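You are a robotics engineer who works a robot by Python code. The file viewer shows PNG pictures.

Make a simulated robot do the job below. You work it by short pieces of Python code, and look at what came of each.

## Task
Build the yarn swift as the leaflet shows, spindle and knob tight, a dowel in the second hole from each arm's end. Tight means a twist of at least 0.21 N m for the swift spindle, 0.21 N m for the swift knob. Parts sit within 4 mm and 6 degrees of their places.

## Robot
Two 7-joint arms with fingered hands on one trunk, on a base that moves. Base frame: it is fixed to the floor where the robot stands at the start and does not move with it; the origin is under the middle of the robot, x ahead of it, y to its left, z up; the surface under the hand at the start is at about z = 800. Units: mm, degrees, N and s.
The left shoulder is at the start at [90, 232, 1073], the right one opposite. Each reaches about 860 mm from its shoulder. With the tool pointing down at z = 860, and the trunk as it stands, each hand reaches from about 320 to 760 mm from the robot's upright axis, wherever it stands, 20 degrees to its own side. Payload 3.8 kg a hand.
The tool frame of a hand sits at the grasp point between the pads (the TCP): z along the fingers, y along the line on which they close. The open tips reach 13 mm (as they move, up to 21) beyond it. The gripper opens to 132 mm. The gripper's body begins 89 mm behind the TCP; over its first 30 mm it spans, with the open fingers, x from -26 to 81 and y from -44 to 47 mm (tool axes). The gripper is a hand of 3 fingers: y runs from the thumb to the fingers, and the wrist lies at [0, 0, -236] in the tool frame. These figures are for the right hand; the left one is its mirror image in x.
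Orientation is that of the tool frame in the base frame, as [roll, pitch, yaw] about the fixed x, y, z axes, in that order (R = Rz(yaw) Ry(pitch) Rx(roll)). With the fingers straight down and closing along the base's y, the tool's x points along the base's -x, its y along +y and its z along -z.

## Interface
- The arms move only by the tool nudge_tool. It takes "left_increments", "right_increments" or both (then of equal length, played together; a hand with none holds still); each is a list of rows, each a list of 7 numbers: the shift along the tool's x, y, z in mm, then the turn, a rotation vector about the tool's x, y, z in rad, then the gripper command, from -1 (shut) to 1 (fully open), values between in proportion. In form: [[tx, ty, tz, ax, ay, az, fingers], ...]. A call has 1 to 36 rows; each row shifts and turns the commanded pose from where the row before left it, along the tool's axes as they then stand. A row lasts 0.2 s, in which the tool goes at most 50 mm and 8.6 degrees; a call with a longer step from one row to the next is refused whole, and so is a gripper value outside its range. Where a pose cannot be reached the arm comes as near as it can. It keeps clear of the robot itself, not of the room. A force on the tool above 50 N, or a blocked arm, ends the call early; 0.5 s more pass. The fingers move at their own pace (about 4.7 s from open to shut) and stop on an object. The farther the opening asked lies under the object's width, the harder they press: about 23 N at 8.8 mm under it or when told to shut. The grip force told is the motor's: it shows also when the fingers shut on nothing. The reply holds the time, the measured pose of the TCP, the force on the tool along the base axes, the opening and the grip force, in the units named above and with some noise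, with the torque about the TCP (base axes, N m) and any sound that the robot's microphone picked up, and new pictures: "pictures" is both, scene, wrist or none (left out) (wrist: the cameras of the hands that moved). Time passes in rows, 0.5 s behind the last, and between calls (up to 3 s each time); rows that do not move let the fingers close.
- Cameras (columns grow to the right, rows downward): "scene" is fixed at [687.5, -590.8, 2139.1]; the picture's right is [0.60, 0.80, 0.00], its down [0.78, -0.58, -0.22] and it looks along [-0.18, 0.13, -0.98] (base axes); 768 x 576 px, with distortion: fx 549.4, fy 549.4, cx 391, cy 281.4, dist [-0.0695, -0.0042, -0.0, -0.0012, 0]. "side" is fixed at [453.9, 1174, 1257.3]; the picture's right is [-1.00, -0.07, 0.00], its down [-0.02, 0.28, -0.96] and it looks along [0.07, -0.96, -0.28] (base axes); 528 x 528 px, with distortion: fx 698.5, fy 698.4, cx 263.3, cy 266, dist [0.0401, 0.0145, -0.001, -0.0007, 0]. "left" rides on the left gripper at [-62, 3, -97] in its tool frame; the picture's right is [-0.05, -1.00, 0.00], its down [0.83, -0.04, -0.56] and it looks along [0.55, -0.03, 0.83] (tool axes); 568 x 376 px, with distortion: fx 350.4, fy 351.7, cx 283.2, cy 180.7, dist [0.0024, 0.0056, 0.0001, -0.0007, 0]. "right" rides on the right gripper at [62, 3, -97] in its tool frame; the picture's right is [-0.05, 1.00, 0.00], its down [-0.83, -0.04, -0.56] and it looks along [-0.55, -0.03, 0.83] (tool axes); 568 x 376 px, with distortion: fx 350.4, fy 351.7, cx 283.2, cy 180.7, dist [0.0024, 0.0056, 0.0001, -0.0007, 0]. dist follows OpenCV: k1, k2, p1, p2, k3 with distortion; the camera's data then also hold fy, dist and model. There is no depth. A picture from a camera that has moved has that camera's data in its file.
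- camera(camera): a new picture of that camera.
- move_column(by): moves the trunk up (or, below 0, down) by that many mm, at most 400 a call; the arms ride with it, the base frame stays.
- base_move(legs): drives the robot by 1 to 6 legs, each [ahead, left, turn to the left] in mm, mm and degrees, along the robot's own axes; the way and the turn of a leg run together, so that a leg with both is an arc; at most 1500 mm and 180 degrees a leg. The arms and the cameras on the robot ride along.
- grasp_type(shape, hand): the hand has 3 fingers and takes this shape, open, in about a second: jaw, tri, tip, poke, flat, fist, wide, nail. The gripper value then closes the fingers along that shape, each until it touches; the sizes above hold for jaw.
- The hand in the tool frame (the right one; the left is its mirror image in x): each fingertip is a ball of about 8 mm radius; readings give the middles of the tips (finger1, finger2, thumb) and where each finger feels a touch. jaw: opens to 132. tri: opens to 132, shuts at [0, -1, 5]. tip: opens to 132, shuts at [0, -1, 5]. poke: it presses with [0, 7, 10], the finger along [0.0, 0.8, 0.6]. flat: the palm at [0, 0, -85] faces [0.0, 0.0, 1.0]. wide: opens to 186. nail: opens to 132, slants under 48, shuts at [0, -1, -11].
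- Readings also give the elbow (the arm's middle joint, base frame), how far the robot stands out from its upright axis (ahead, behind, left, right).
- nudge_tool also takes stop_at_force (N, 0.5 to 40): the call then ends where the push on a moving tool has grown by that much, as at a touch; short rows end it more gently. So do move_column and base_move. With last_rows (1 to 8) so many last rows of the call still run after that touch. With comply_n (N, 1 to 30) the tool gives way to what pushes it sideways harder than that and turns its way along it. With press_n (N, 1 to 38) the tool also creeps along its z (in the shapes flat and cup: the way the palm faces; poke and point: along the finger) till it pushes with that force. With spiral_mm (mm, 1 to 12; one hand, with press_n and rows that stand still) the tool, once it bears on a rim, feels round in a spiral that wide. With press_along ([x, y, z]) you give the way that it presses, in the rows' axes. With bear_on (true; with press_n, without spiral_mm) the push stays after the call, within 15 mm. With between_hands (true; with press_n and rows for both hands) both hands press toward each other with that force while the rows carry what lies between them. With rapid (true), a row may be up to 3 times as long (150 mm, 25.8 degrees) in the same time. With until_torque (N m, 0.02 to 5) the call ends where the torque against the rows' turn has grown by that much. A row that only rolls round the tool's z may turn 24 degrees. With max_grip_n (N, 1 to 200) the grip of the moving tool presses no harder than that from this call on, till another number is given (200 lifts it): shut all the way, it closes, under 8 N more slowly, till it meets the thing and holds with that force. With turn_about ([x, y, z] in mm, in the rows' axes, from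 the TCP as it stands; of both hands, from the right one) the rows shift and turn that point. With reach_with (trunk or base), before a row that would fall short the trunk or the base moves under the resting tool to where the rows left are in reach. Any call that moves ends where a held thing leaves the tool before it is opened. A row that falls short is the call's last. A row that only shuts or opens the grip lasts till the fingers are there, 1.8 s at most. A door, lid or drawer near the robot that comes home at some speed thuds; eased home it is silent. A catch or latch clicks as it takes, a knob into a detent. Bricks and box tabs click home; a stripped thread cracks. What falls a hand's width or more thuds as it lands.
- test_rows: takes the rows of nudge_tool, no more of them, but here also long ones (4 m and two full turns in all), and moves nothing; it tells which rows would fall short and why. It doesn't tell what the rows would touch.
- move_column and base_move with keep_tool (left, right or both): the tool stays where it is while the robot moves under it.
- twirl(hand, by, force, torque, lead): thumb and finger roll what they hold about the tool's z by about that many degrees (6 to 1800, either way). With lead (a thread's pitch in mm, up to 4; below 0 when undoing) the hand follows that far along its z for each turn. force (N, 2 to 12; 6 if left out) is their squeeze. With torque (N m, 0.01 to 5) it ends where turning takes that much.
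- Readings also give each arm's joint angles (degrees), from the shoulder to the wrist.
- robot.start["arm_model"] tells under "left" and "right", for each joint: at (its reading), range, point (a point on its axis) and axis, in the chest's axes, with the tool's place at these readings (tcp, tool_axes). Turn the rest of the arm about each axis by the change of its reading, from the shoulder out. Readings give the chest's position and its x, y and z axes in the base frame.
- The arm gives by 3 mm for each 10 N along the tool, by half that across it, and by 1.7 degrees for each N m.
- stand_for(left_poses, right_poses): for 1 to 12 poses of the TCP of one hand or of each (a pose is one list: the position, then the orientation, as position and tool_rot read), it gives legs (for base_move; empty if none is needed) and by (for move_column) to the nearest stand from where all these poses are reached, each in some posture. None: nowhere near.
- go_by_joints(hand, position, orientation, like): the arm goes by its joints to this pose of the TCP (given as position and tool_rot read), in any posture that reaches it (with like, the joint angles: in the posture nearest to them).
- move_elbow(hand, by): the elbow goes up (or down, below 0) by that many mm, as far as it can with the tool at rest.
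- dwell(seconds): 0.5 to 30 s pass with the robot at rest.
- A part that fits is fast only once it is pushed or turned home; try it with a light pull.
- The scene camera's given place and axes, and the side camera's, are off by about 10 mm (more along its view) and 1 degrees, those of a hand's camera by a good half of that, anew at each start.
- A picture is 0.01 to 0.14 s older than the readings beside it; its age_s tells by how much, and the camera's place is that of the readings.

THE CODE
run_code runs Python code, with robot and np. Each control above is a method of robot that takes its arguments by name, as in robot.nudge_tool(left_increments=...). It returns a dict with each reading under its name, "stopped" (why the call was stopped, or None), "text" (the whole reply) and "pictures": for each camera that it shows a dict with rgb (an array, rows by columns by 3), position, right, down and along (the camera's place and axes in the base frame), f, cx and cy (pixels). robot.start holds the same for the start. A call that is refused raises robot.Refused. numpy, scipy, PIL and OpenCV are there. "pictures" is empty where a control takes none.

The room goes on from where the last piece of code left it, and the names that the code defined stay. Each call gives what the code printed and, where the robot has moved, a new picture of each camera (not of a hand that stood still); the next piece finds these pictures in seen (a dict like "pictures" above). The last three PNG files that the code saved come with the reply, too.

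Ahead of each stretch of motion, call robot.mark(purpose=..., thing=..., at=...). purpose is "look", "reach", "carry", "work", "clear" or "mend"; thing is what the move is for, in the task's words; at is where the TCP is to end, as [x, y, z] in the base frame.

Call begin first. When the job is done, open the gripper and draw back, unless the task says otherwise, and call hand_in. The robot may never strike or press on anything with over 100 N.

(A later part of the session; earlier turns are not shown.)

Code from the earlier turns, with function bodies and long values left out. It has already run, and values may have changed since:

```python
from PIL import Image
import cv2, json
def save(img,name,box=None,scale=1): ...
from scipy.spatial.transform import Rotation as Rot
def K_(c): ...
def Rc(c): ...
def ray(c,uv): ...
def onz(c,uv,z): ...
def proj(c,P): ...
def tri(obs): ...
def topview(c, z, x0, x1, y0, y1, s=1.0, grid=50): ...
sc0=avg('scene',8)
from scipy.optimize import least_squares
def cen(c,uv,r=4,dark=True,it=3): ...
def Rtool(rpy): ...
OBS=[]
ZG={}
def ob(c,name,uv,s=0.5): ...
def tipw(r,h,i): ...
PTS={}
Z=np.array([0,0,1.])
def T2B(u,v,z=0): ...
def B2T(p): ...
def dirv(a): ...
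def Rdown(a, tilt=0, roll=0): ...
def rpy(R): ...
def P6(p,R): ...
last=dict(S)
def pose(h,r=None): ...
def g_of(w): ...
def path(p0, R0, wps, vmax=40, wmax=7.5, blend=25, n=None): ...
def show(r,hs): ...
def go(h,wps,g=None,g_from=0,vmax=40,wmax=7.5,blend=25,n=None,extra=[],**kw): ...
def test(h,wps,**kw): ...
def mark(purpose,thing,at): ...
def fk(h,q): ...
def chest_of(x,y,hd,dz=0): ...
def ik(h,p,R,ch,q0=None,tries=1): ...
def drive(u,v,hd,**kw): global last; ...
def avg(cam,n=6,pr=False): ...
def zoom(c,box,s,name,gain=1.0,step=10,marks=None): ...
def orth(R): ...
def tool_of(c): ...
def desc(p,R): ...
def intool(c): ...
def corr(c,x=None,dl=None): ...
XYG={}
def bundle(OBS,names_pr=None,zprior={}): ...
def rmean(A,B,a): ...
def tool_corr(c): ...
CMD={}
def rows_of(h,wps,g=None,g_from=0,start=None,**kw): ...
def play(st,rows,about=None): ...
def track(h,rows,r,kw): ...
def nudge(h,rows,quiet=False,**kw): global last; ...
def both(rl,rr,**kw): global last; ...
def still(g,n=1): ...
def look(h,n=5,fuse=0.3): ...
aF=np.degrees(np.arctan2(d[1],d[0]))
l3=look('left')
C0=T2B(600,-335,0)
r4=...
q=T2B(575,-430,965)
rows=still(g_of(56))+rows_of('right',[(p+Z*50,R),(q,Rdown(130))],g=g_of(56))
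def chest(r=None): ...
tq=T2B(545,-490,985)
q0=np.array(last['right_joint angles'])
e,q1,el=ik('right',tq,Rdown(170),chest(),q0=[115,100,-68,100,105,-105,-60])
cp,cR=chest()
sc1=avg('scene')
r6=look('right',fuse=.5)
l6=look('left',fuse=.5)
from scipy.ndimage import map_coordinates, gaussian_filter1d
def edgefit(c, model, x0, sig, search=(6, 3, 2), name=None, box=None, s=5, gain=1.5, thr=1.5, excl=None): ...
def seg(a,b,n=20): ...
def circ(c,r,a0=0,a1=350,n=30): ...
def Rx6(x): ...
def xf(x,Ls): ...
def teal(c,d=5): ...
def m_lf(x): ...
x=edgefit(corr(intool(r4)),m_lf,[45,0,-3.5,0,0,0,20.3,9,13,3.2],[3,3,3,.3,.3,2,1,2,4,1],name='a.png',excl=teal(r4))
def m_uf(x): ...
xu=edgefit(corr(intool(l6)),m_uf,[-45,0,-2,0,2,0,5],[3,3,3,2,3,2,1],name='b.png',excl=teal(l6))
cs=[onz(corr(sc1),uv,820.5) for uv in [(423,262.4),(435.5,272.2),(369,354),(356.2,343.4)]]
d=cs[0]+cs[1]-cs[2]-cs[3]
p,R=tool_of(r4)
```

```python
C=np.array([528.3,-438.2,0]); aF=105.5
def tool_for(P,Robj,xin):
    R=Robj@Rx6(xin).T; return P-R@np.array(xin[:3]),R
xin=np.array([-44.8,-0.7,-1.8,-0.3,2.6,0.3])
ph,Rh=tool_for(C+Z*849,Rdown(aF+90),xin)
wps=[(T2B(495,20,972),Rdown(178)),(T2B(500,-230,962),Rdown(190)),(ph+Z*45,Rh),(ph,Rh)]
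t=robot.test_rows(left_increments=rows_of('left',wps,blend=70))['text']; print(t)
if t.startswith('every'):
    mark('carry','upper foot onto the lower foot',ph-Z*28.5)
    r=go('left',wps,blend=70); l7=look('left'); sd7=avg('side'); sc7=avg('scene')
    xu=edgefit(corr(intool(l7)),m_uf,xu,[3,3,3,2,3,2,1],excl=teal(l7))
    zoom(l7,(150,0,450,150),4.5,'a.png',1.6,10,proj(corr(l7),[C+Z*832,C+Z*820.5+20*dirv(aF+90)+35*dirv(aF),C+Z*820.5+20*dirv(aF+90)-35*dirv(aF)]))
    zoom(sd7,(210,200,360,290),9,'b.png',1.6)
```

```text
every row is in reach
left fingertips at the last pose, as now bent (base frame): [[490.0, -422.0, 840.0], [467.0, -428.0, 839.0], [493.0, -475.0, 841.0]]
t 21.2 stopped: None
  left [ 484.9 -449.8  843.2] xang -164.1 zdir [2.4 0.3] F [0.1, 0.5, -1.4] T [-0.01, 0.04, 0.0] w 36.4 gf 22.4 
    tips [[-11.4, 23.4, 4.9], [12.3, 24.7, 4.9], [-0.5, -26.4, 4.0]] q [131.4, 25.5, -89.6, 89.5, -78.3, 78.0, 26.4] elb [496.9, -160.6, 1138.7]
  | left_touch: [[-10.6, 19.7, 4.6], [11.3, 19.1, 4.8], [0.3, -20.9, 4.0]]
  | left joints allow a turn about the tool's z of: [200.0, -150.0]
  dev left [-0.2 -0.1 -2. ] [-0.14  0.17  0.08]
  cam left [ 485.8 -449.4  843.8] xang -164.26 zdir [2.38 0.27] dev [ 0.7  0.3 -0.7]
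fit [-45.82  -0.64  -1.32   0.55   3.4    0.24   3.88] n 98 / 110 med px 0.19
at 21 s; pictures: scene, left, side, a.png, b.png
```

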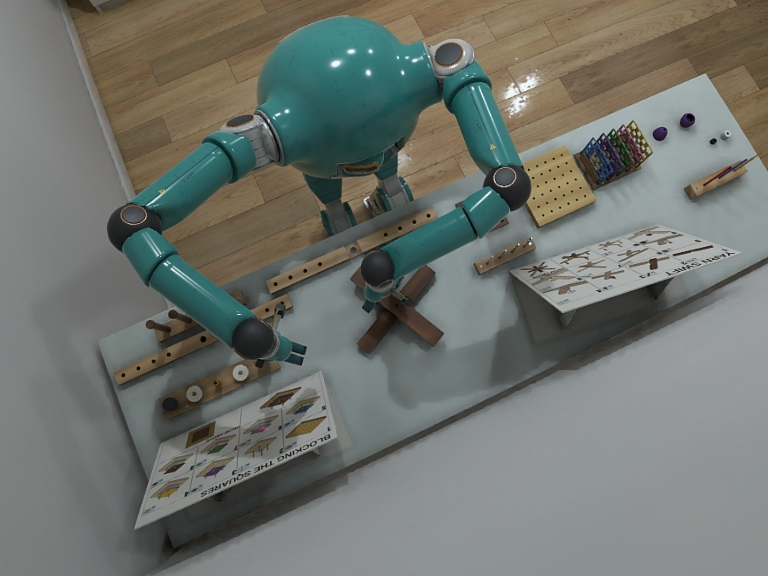

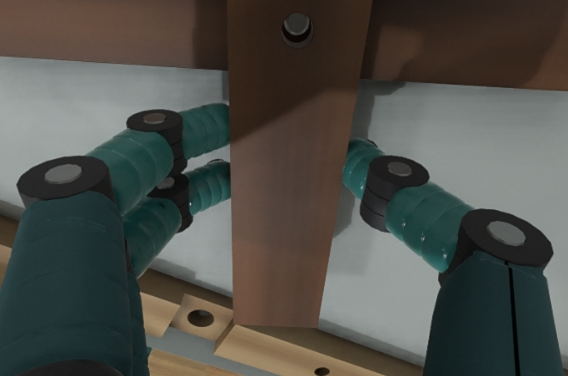

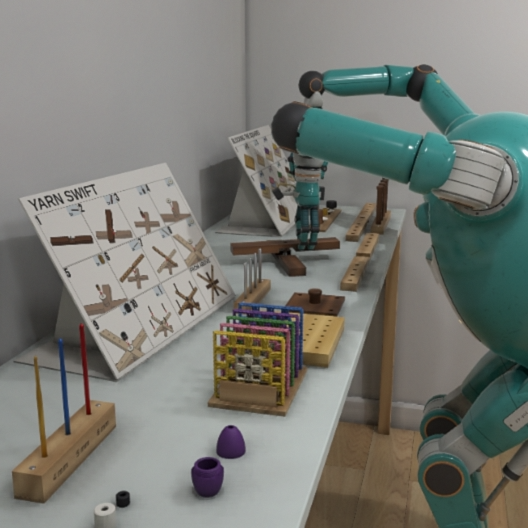

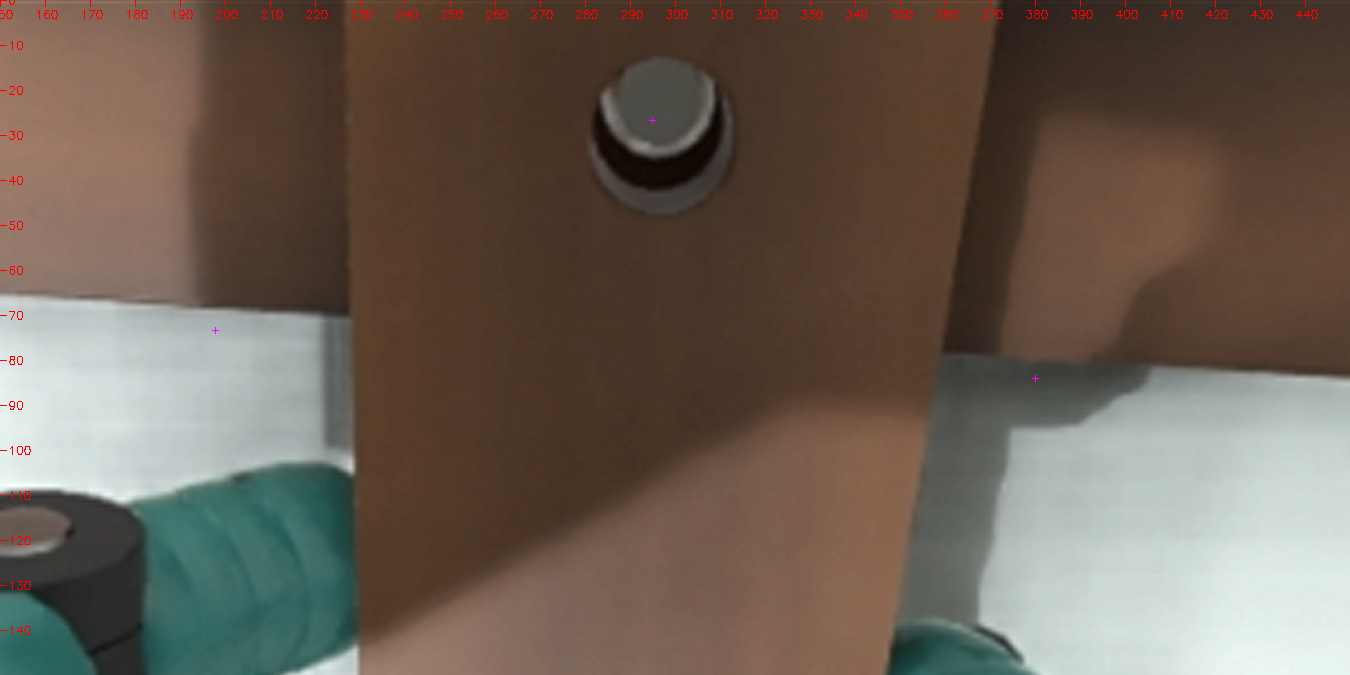

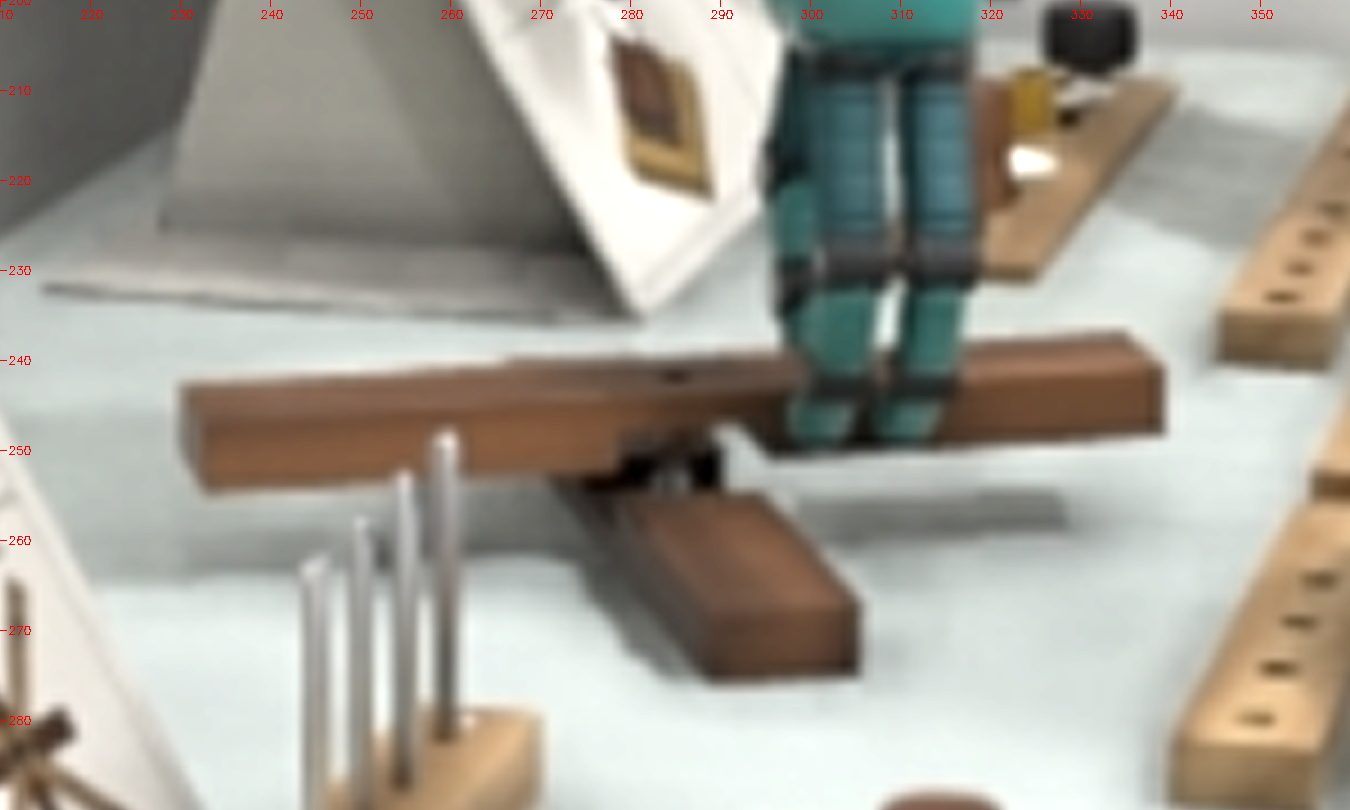

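```python
c=corr(l7); p,R=tool_of(l7)
xu=edgefit(corr(intool(l7)),m_uf,[-45,-0.7,-1.4,0,3.3,0.3,4.5],[3,3,3,.3,3,2,.05],search=(3,2),excl=teal(l7))
H=p+R@xu[:3]; print('hole',H,desc(H,R@Rx6(xu)),onz(c,(296.8,30),H[2]))
print('stud',onz(c,(296.3,21.3),832),onz(c,(296.3,21.3),830))
a=onz(c,(150,65),820.5);b=onz(c,(449,84),820.5); d=(a-b)/np.linalg.norm(a-b); print(np.degrees(np.arctan2(d[1],d[0])),np.cross(d,H-a)[2])
```

```text
fit [-45.11  -0.69  -1.59   0.1    3.07   0.26   4.5 ] n 97 / 110 med px 0.15
hole [ 529.29 -437.89  847.31] [ 529.3 -437.9  847.3] xang -164.54 zdir [-0.55 -0.64] [ 529.43 -437.76  847.31]
stud [ 529.93 -438.08  832.  ] [ 529.73 -438.24  830.  ]
105.24563704910267 -19.22071551695529
at 21 s; pictures: none, as the robot has not moved
```

```python
def rel(h,dp,dR=None,about=None):
    # world shift and world turn (deg rotvec) about a tool-frame point, from the commanded pose
    p,R=CMD[h]; Q=R if dR is None else Rot.from_rotvec(np.radians(dR)).as_matrix()@R
    ab=np.zeros(3) if about is None else np.array(about); return p+R@ab+np.array(dp)-Q@ab,Q
def vrows(R,dz,step,g):
    n=int(np.ceil(abs(dz)/step)); return [list(R.T@(Z*dz/n))+[0,0,0,g] for _ in range(n)]
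Ro=R@Rx6(xu); dR=np.degrees(Rot.from_matrix(Rdown(195.35)@Ro.T).as_rotvec()); print(dR)
p1,R1=rel('left',[0.6,-0.1,-3],dR*0.8,xu[:3])
mark('carry','upper foot onto the lower foot',p1-Z*24)
r=nudge('left',rows_of('left',[(p1,R1)])+vrows(R1,-28,2.5,-1),stop_at_force=8)
l8=look('left')
```

```text
[ 0.64 -0.55 -0.11]
t 24.0 stopped: None
  left [ 485.9 -449.4  816.2] xang -164.1 zdir [3.  0.8] F [1.2, -1.3, 3.4] T [0.0, -0.02, -0.02] w 35.7 gf 22.8 
    tips [[-11.4, 23.4, 4.9], [12.3, 24.0, 4.2], [-0.5, -26.4, 4.0]] q [130.0, 24.0, -92.5, 89.0, -80.1, 75.4, 26.9] elb [499.9, -164.1, 1128.1]
  | left_touch: [[-10.8, 19.3, 4.9], [12.5, 18.5, 4.4], [0.0, -20.8, 3.5]]
  | left joints allow a turn about the tool's z of: [200.0, -150.0]
  dev left [0.  0.2 3.3] [-0.01 -0.05  0.2 ]
  cam left [ 486.7 -450.3  817.3] xang -164.16 zdir [2.8  0.78] dev [ 0.8 -0.8  3.7]
at 24 s; pictures: scene, left, side
```

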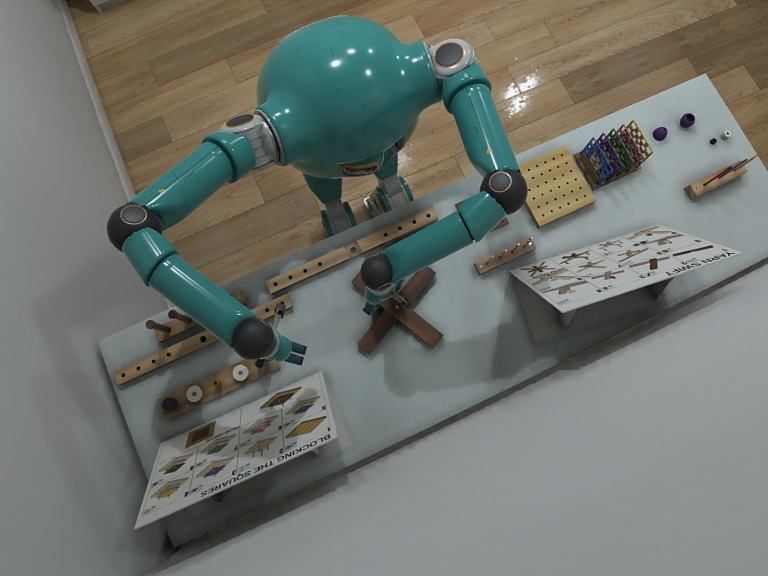

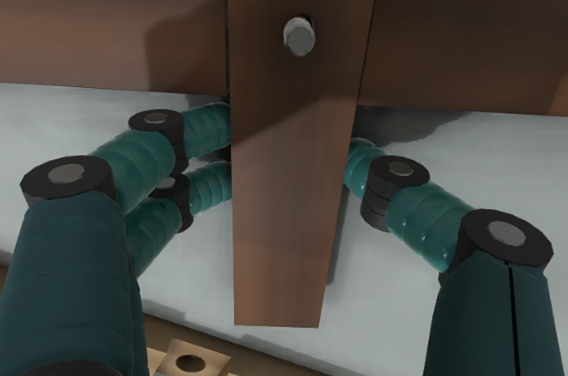

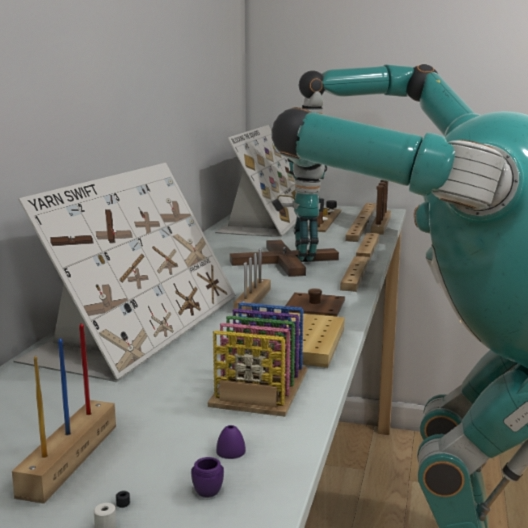

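```python
zoom(l8,(150,0,450,150),4.5,'b.png',1.6,10)
p,R=CMD['left']; C=np.array([529.0,-438.1,0]); aF=105.4
hold=C+108*dirv(aF)+Z*818.6; Rhold=Rdown(aF+180,20)
wps=[(p+Z*55,R),(hold+Z*52,Rhold),(hold,Rhold)]
rows=[list(R.T@(Z*1.5))+[0,0,0,-1]]+still(g_of(56))+rows_of('left',wps,g=g_of(56),start=(p+Z*1.5,R),blend=22,vmax=34,wmax=8)
t=robot.test_rows(left_increments=rows)['text']; print(t,len(rows))
if t.startswith('every'):
    mark('reach','end of the lower foot, to steady it',hold)
    r=nudge('left',rows); l9=look('left')
    sp=PTS['sp_sh'].copy(); tq=np.array([sp[0],sp[1],935]); Rs=Rdown(190)
    e,q1,el=ik('right',tq,Rs,chest(),q0=[110,100,-70,100,105,-95,-70]); print(e,q1,el)
    mark('reach','swift spindle',[sp[0],sp[1],850])
    r=robot.go_by_joints(hand='right',position=[float(a) for a in tq],orientation=rpy(Rs),like=[float(a) for a in q1]); last=r; show(r,['right','left']); CMD['right']=(tq,Rs)
    r9=look('right')
    zoom(r9,(150,0,420,220),5,'a.png',1.5,10,proj(corr(r9),list(PTS.values())))
```

```text
every row is in reach
left fingertips at the last pose, as now bent (base frame): [[475.0, -330.0, 809.0], [480.0, -352.0, 818.0], [527.0, -327.0, 814.0]] 19
t 29.0 stopped: None
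  left [ 500.4 -332.9  818.2] xang -74.6 zdir [  5.2 -19. ] F [0.4, -0.2, 1.7] T [0.01, 0.07, 0.05] w 56.5 gf 0.0 
    tips [[-11.7, 35.9, 4.2], [11.5, 36.1, 5.1], [0.3, -37.8, 4.8]] q [126.2, 58.0, -97.5, 123.7, -96.6, 52.0, 121.8] elb [501.0, 27.1, 1141.7]
  | left_touch: [[-16.2, 35.3, 14.0], -, -]
  | left joints allow a turn about the tool's z of: [290.0, -50.0]
  dev left [ 0.1  1.1 -0.4] [-0.1  -0.03  0.  ]
  cam left [ 500.2 -333.9  819.1] xang -74.63 zdir [  5.17 -19.04] dev [-0.1 -0.2  0.6]
1.610063307539244e-06 [107.01 102.07 -69.16 100.99 105.05 -94.13 -84.58] [ 159.09 -826.09 1142.34]
t 33.7 stopped: None
  right [ 452.1 -775.1  934.7] xang -170.1 zdir [-0.   0.2] F [-0.1, 0.1, -0.1] T [0.01, -0.01, 0.01] w 55.8 gf 0.0 
    tips [[11.6, 36.3, 5.1], [-12.4, 35.9, 4.8], [-0.3, -36.3, 3.5]] q [102.7, 101.8, -64.1, 100.7, 104.9, -94.9, -84.6] elb [157.6, -827.6, 1139.1]
  left [ 500.5 -332.7  818.5] xang -74.4 zdir [  5.2 -18.9] F [-0.2, 0.0, 4.3] T [0.01, 0.1, -0.01] w 56.3 gf 0.0 
    tips [[-11.7, 35.9, 4.2], [11.5, 36.1, 5.1], [0.3, -37.8, 4.8]] q [126.2, 58.0, -97.5, 123.6, -96.3, 52.1, 121.6] elb [501.0, 27.1, 1141.7]
  | left_touch: [[-16.2, 37.8, 14.7], -, -]
  cam right [ 452.5 -775.   936.5] xang -169.88 zdir [-0.07  0.23] dev [ 0.2 -0.2  1.5]
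at 34 s; pictures: scene, right, left, side, b.png, a.png
```

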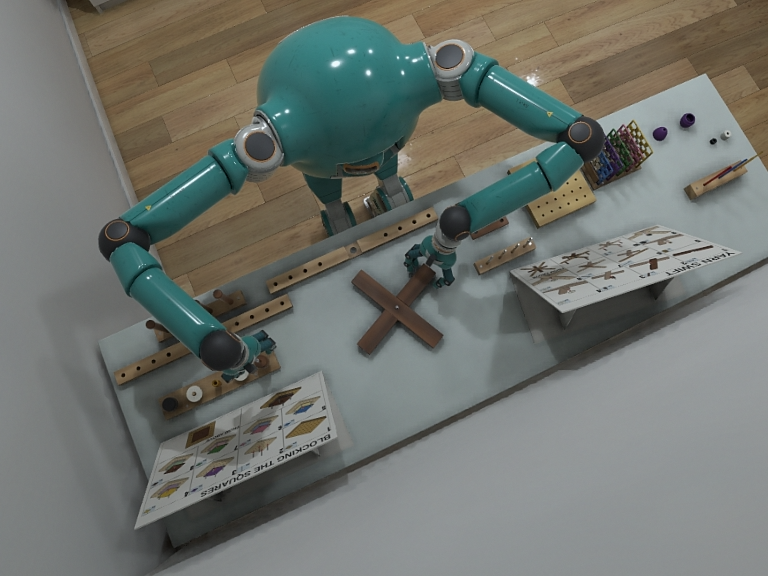

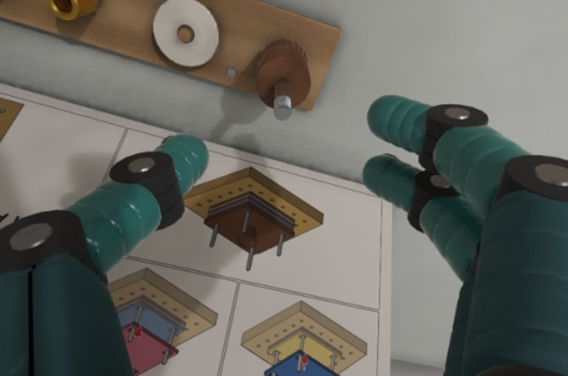

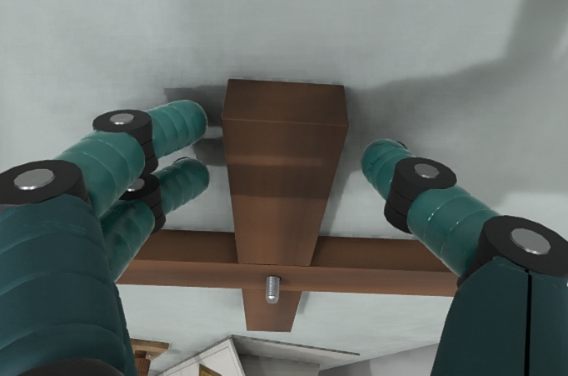

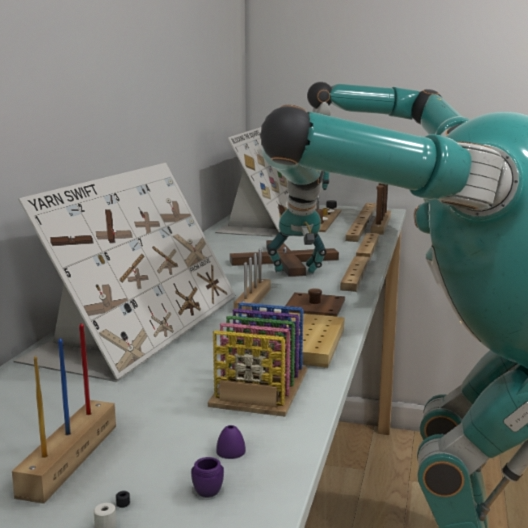

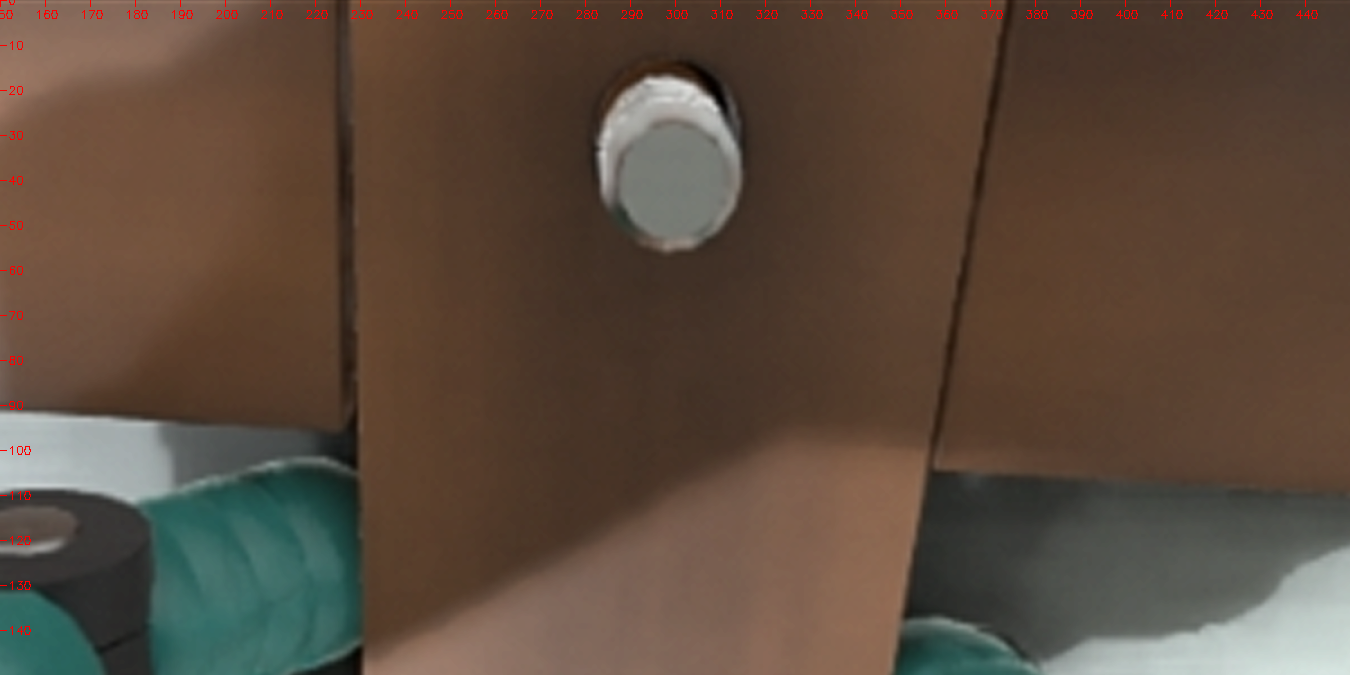

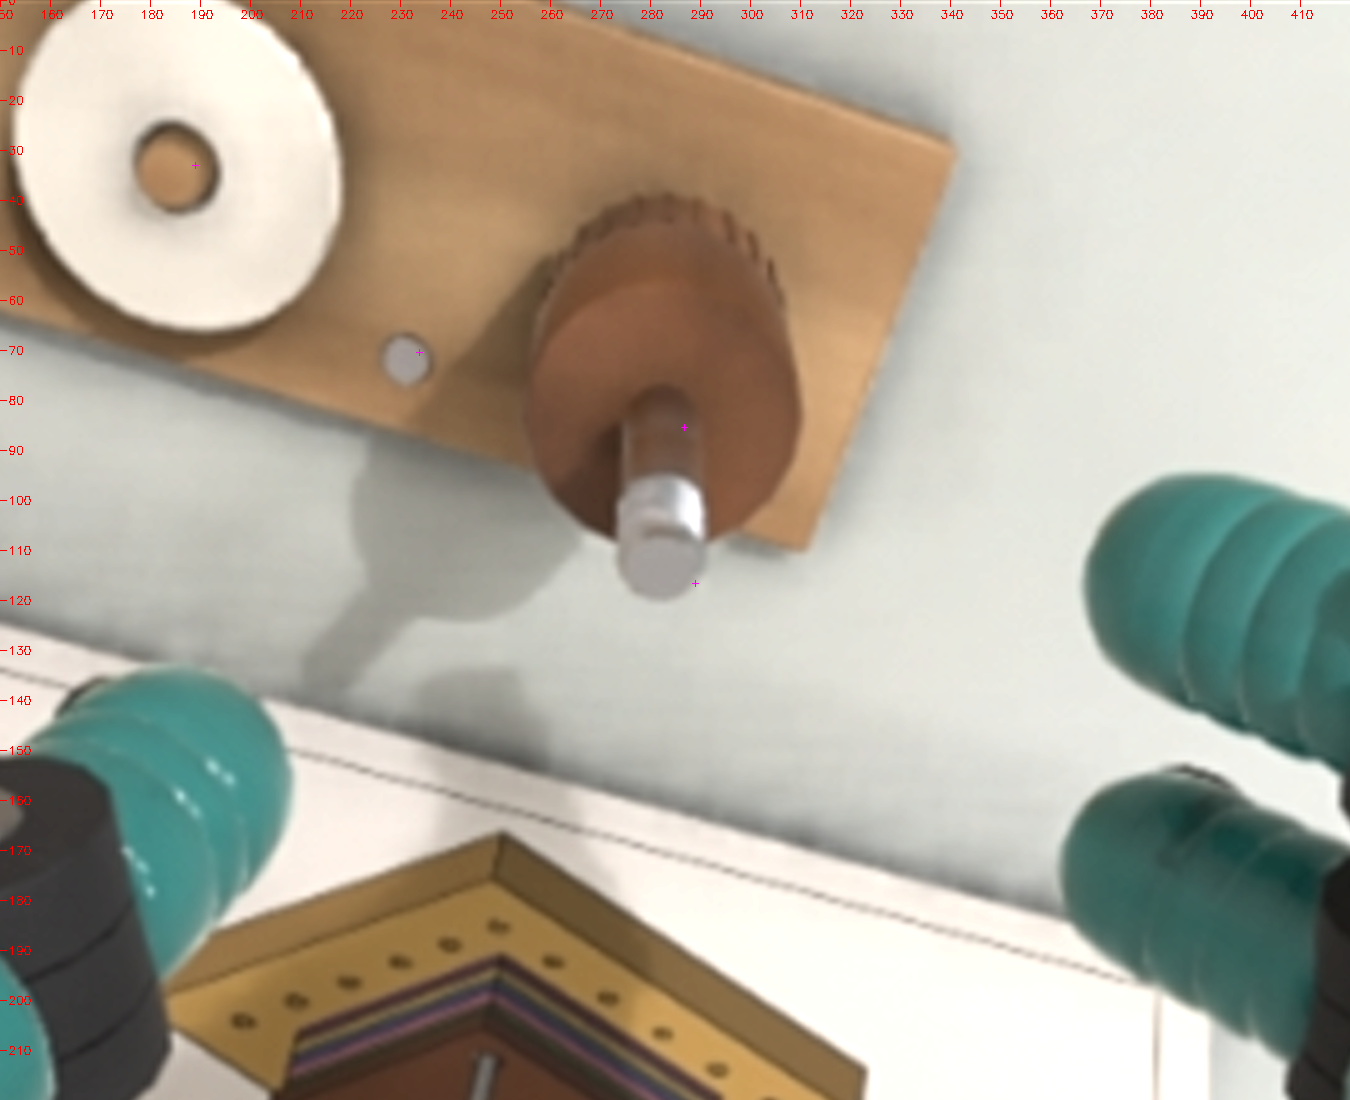

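```python
ob(r9,'w1',(185.3,33.4),0.4);ob(r9,'scrR',(231.4,72),0.4);ob(r9,'sp_sh',(282.6,84.2),0.6);ob(r9,'sp_top',(282.2,113.3),0.6);XYG['sp_top']='sp_sh'
ob(r9,'rk0',(341.5,29.7),0.6);ob(r9,'rk1',(311.3,110.2),0.6);ob(r6,'rk0',(211.8,43.2),0.7);ob(r6,'rk1',(265.8,99.5),0.7);ob(sc0,'rk0',(271.4,346.5),0.6);ob(sc0,'rk1',(280.2,366.8),0.6)
for n in('rk0','rk1'): ZG[n]='rack'
ob(r6,'sp_sh',(201.5,126),1.2)
ZG['w1']=ZG['w2']='wash'
bundle(OBS,['sp_sh','sp_top','w1','w2','bush','knob','scrR','d0','d1','d2','d3','uac'],zprior={'table':(800,0.5)})
c=corr(r9)
print(edgefit(c,lambda x:[circ(x[:3],x[3]),circ(x[:3],x[4])],list(PTS['w1'])+[19,4.7],[3,3,.01,2,2]))
print(edgefit(c,lambda x:[circ(x[:3],x[3])],list(PTS['sp_sh'])+[15],[3,3,.01,2],search=(3,2)))
print('rod r',np.linalg.norm(onz(c,(273.2,110),896)-onz(c,(291.2,110),896))/2)
for z in (816,818,820,822): print(z,proj(c,[PTS['sp_sh']*[1,1,0]+Z*z+15.3*dirv(190)]))
zoom(l9,(220,220,340,340),9,'a.png',1.6,10,proj(corr(l9),[C+Z*820,C+Z*832]))
```

```text
scene [ 8.03 -6.07 -6.17 -0.98  0.17 -1.34] [3.44 5.2  1.51 0.22 0.14 0.08]
side [-0.17  3.75 -4.26  0.31 -0.22 -0.07] [1.84 1.39 2.41 0.06 0.07 0.15]
right [-1.16  5.52 -7.28  0.13 -0.2  -0.29] [0.6  0.66 0.8  0.21 0.16 0.13]
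left [ -0.95   3.8  -11.33  -0.05   0.08  -0.24] [0.59 0.64 0.88 0.18 0.15 0.12]
dl [[-0.58 -0.12 -0.41  0.03  0.03  0.  ]
 [ 0.22 -0.79  0.27 -0.07 -0.01  0.05]
 [-0.44 -0.11 -0.6   0.01 -0.01  0.03]
 [ 0.52  1.01 -0.35  0.04 -0.04 -0.01]
 [ 0.01  0.78  0.12  0.02  0.01 -0.03]
 [-0.39  0.11 -0.22  0.01  0.03  0.01]]
cost 32.4 {'arm': 818.5, 'dow': 929.3, 'foot': 819.6, 'pb': 824.1, 'pl': 808.3, 'rack': 807.4, 'table': 800.3, 'wash': 821.8} [('right', 'lfn0', [-0.3, 2.1])]
sp_sh [ 452.5 -776.3  857.3] [0.8 0.7 1.3]
sp_top [ 452.5 -776.3  896.8] [0.8 0.7 1.4]
w1 [ 441.1 -835.9  821.8] [0.9 1.  1.7]
w2 [ 419.4 -953.4  821.8] [1.4 1.6 1.7]
bush [ 430.7 -894.2  838.7] [1.3 1.5 1.8]
knob [  409.3 -1011.1   839.3] [1.4 1.7 2. ]
scrR [ 464.4 -809.2  808.7] [0.9 0.9 1.6]
d0 [ 282.  -763.7  929.3] [1.2 1.4 1.1]
d1 [ 272.3 -817.8  929.3] [1.3 1.4 1.1]
d2 [ 262.8 -871.3  929.3] [1.3 1.4 1.1]
d3 [ 252.9 -925.3  929.3] [1.4 1.5 1.1]
uac [ 320.  -868.   818.4] [1.1 1.  0.7]
fit [ 441.17 -835.78  821.8    19.      5.17] n 56 / 60 med px 0.2
[ 441.17 -835.78  821.8    19.      5.17]
fit [ 452.21 -776.15  857.27   14.59] n 26 / 30 med px 0.43
[ 452.21 -776.15  857.27   14.59]
rod r 3.995257809094726
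816 [[281.49  37.66]]
818 [[281.47  38.36]]
820 [[281.45  39.08]]
822 [[281.44  39.81]]
at 34 s; pictures: a.png
```

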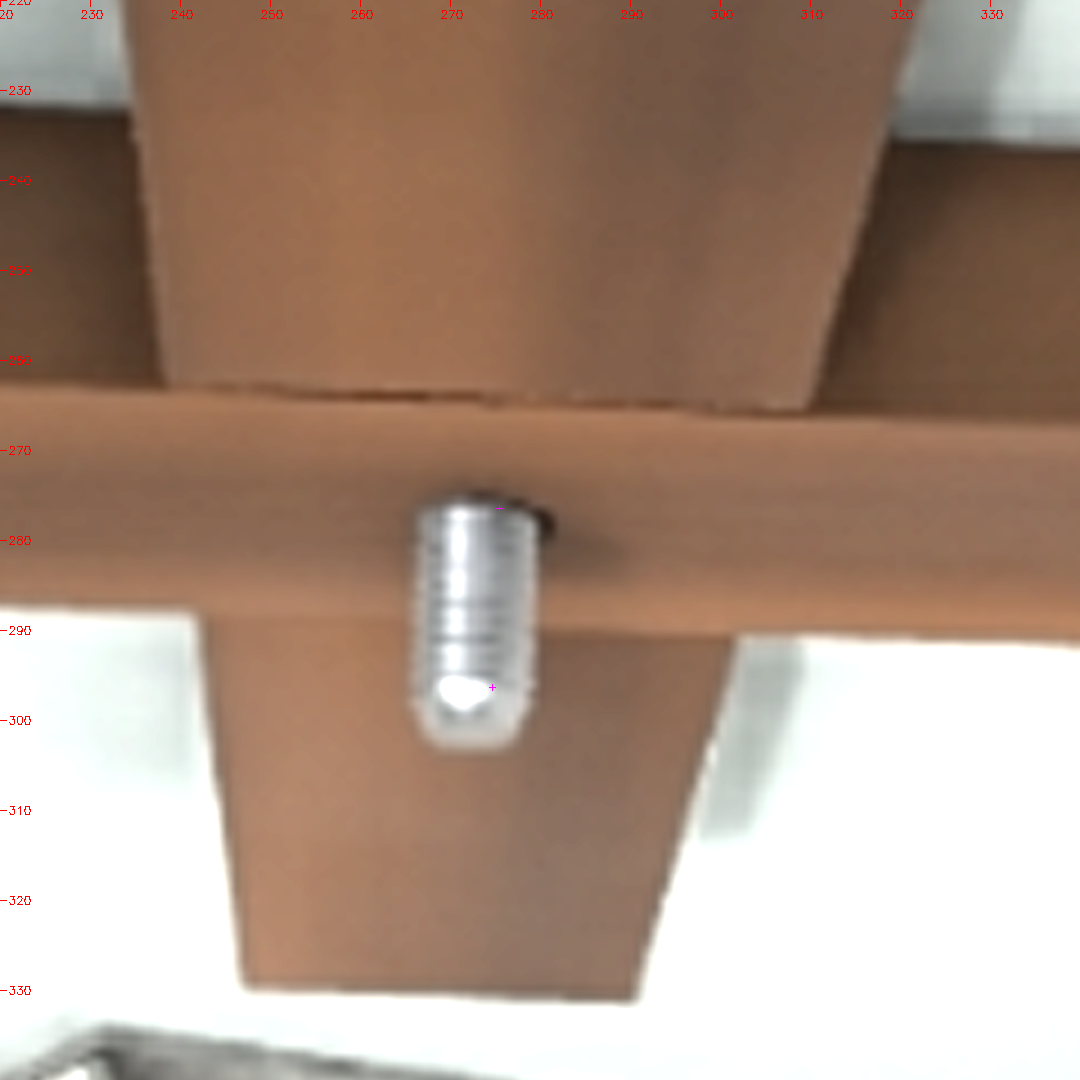

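```python
sp=np.array([452.4,-776.2,847.0]); tq=sp-Rs@np.array([0,1.0,0])
rr=rows_of('right',[(tq,Rs)],g=g_of(44),vmax=25)
rl=rows_of('left',[rel('left',Z*1.6+0.6*dirv(195))],g=g_of(48)); rl+=still(g_of(48),len(rr)-len(rl))
mark('reach','swift spindle',tq)
r=both(rl+still(g_of(48))+still(-1,2),rr+still(g_of(44))+still(-1,2))
r10=look('right');l10=look('left')
zoom(r10,(180,40,400,280),5,'a.png',1.6)
```

```text
t 36.8 stopped: None
  left [ 499.8 -333.7  819.6] xang -74.5 zdir [  5.2 -18.9] F [-1.0, 0.0, 0.3] T [-0.03, 0.02, 0.03] w 35.2 gf 22.3 
    tips [[-12.3, 26.4, 5.2], [11.4, 25.9, 5.5], [0.4, -24.9, 3.4]] q [126.3, 57.9, -97.4, 123.8, -96.5, 52.2, 122.0] elb [501.8, 26.4, 1143.1]
  right [ 454.  -778.9  847.3] xang -170.1 zdir [-0.   0.2] F [-0.7, -0.5, -0.8] T [-0.02, -0.01, 0.02] w 21.4 gf 22.5 
    tips [[11.5, 18.6, 5.5], [-12.1, 16.9, 5.2], [0.0, -19.6, 3.6]] q [92.8, 100.9, -67.8, 103.3, 100.8, -81.6, -84.4] elb [161.3, -828.0, 1117.1]
  | left_mean force: [-0.07, 0.0, 0.11]
  | left_touch: [[-12.2, 20.9, 5.8], [11.6, 20.5, 5.3], [-0.5, -18.5, 4.3]]
  | right_mean force: [0.09, 0.17, 0.19]
  | right_touch: [[8.6, 13.7, 4.5], [-7.8, 12.6, 5.3], [0.7, -13.0, 3.1]]
  | left joints allow a turn about the tool's z of: [290.0, -50.0]
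  | right joints allow a turn about the tool's z of: [250.0, -80.0]
  dev left [ 0.1  0.2 -0.7] [ 0.07 -0.    0.11]
  dev right [ 1.4 -1.7  0.3] [ 0.2   0.03 -0.1 ]
  cam right [ 452.4 -777.3  847.4] xang -169.94 zdir [0.06 0.23] dev [-0.6  0.4  0.3]
  cam left [ 500.2 -333.3  818.6] xang -74.55 zdir [  5.16 -18.93] dev [ 0.4  0.5 -1.5]
at 37 s; pictures: scene, right, left, side, a.png
```

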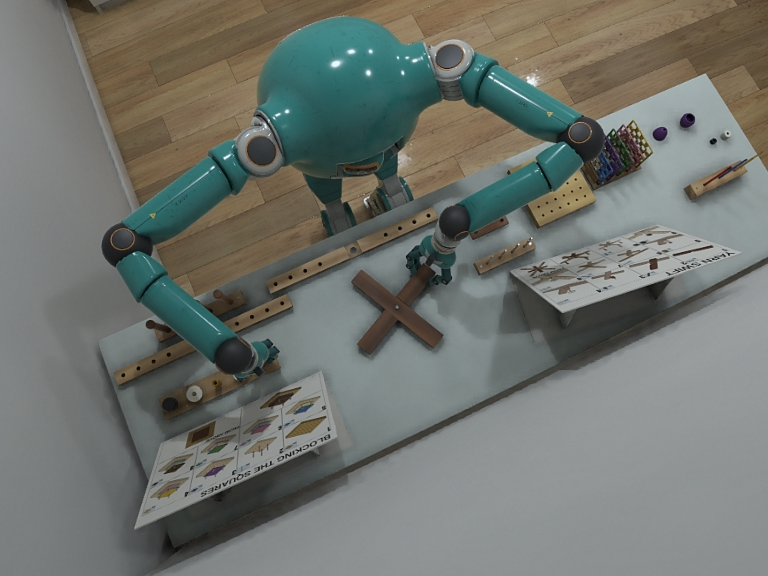

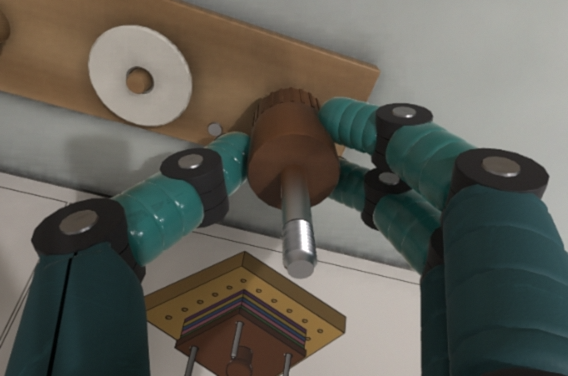

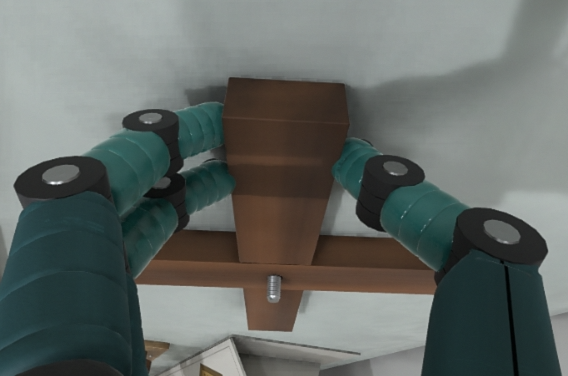

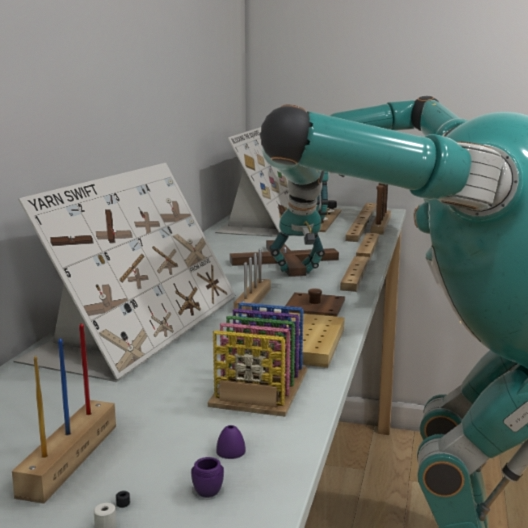

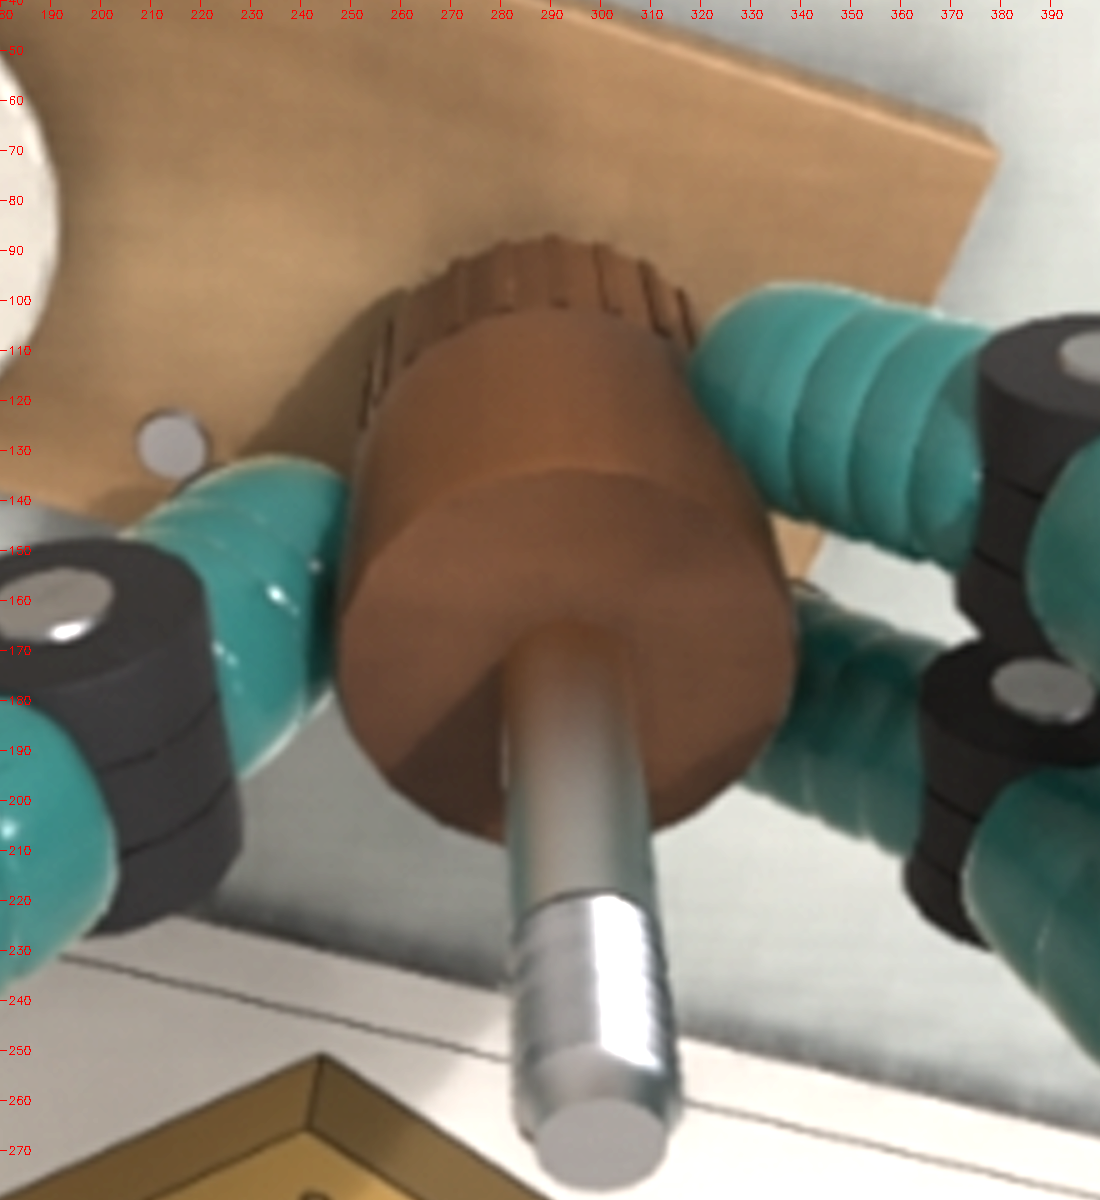

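```python
C=np.array([528.6,-438.2,0])
p,R=CMD['right']; Rs2=Rdown(280); hv=C+Z*908-Rs2@np.array([0,1.2,0])
up=vrows(R,8,4,-1)+vrows(R,18,9,-1)
rows=up+rows_of('right',[(p+Z*62,R),(hv,Rs2)],start=(p+Z*26,R),blend=18)
t=robot.test_rows(right_increments=rows)['text']; print(t,len(rows))
if t.startswith('every'):
    mark('carry','swift spindle onto the stud',C+Z*862)
    r=nudge('right',rows); r11=look('right'); l11=look('left'); sd11=avg('side')
    zoom(r11,(180,40,400,290),4.5,'a.png',1.6,10,proj(corr(r11),[C+Z*820,C+Z*834]))
    zoom(sd11,(250,190,330,280),11,'b.png',1.6,10,proj(corr(sd11),[C+Z*z for z in (820,834,880,918,958)]))
```

```text
every row is in reach
right fingertips at the last pose, as now bent (base frame): [[513.0, -453.0, 902.0], [511.0, -429.0, 902.0], [548.0, -434.0, 904.0]] 20
t 41.3 stopped: None
  right [ 529.1 -437.7  907.8] xang -80.2 zdir [-0.2 -0.2] F [-0.2, 0.3, -0.7] T [-0.02, -0.01, 0.0] w 21.3 gf 22.9 
    tips [[11.5, 18.6, 5.5], [-12.1, 16.9, 5.2], [0.0, -19.6, 3.6]] q [114.0, 53.5, -64.9, 103.3, 96.9, -98.7, -124.2] elb [383.8, -692.9, 1094.6]
  | left_touch: [[-12.2, 21.1, 4.8], [12.4, 21.4, 5.6], [-0.1, -18.7, 3.5]]
  | right_touch: [[9.0, 13.5, 4.9], [-9.6, 12.8, 4.8], [0.0, -12.5, 3.0]]
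  | right joints allow a turn about the tool's z of: [300.0, -40.0]
  dev right [-0.7  0.3 -0.2] [-0.23  0.16 -0.2 ]
  cam right [ 531.8 -437.   907.8] xang -80.04 zdir [-0.09 -0.14] dev [ 2.3  0.9 -0.2]
  cam left [ 500.3 -333.4  818.6] xang -74.56 zdir [  5.16 -18.92] dev [ 0.4  0.3 -1.1]
at 41 s; pictures: scene, right, side, a.png, b.png
```

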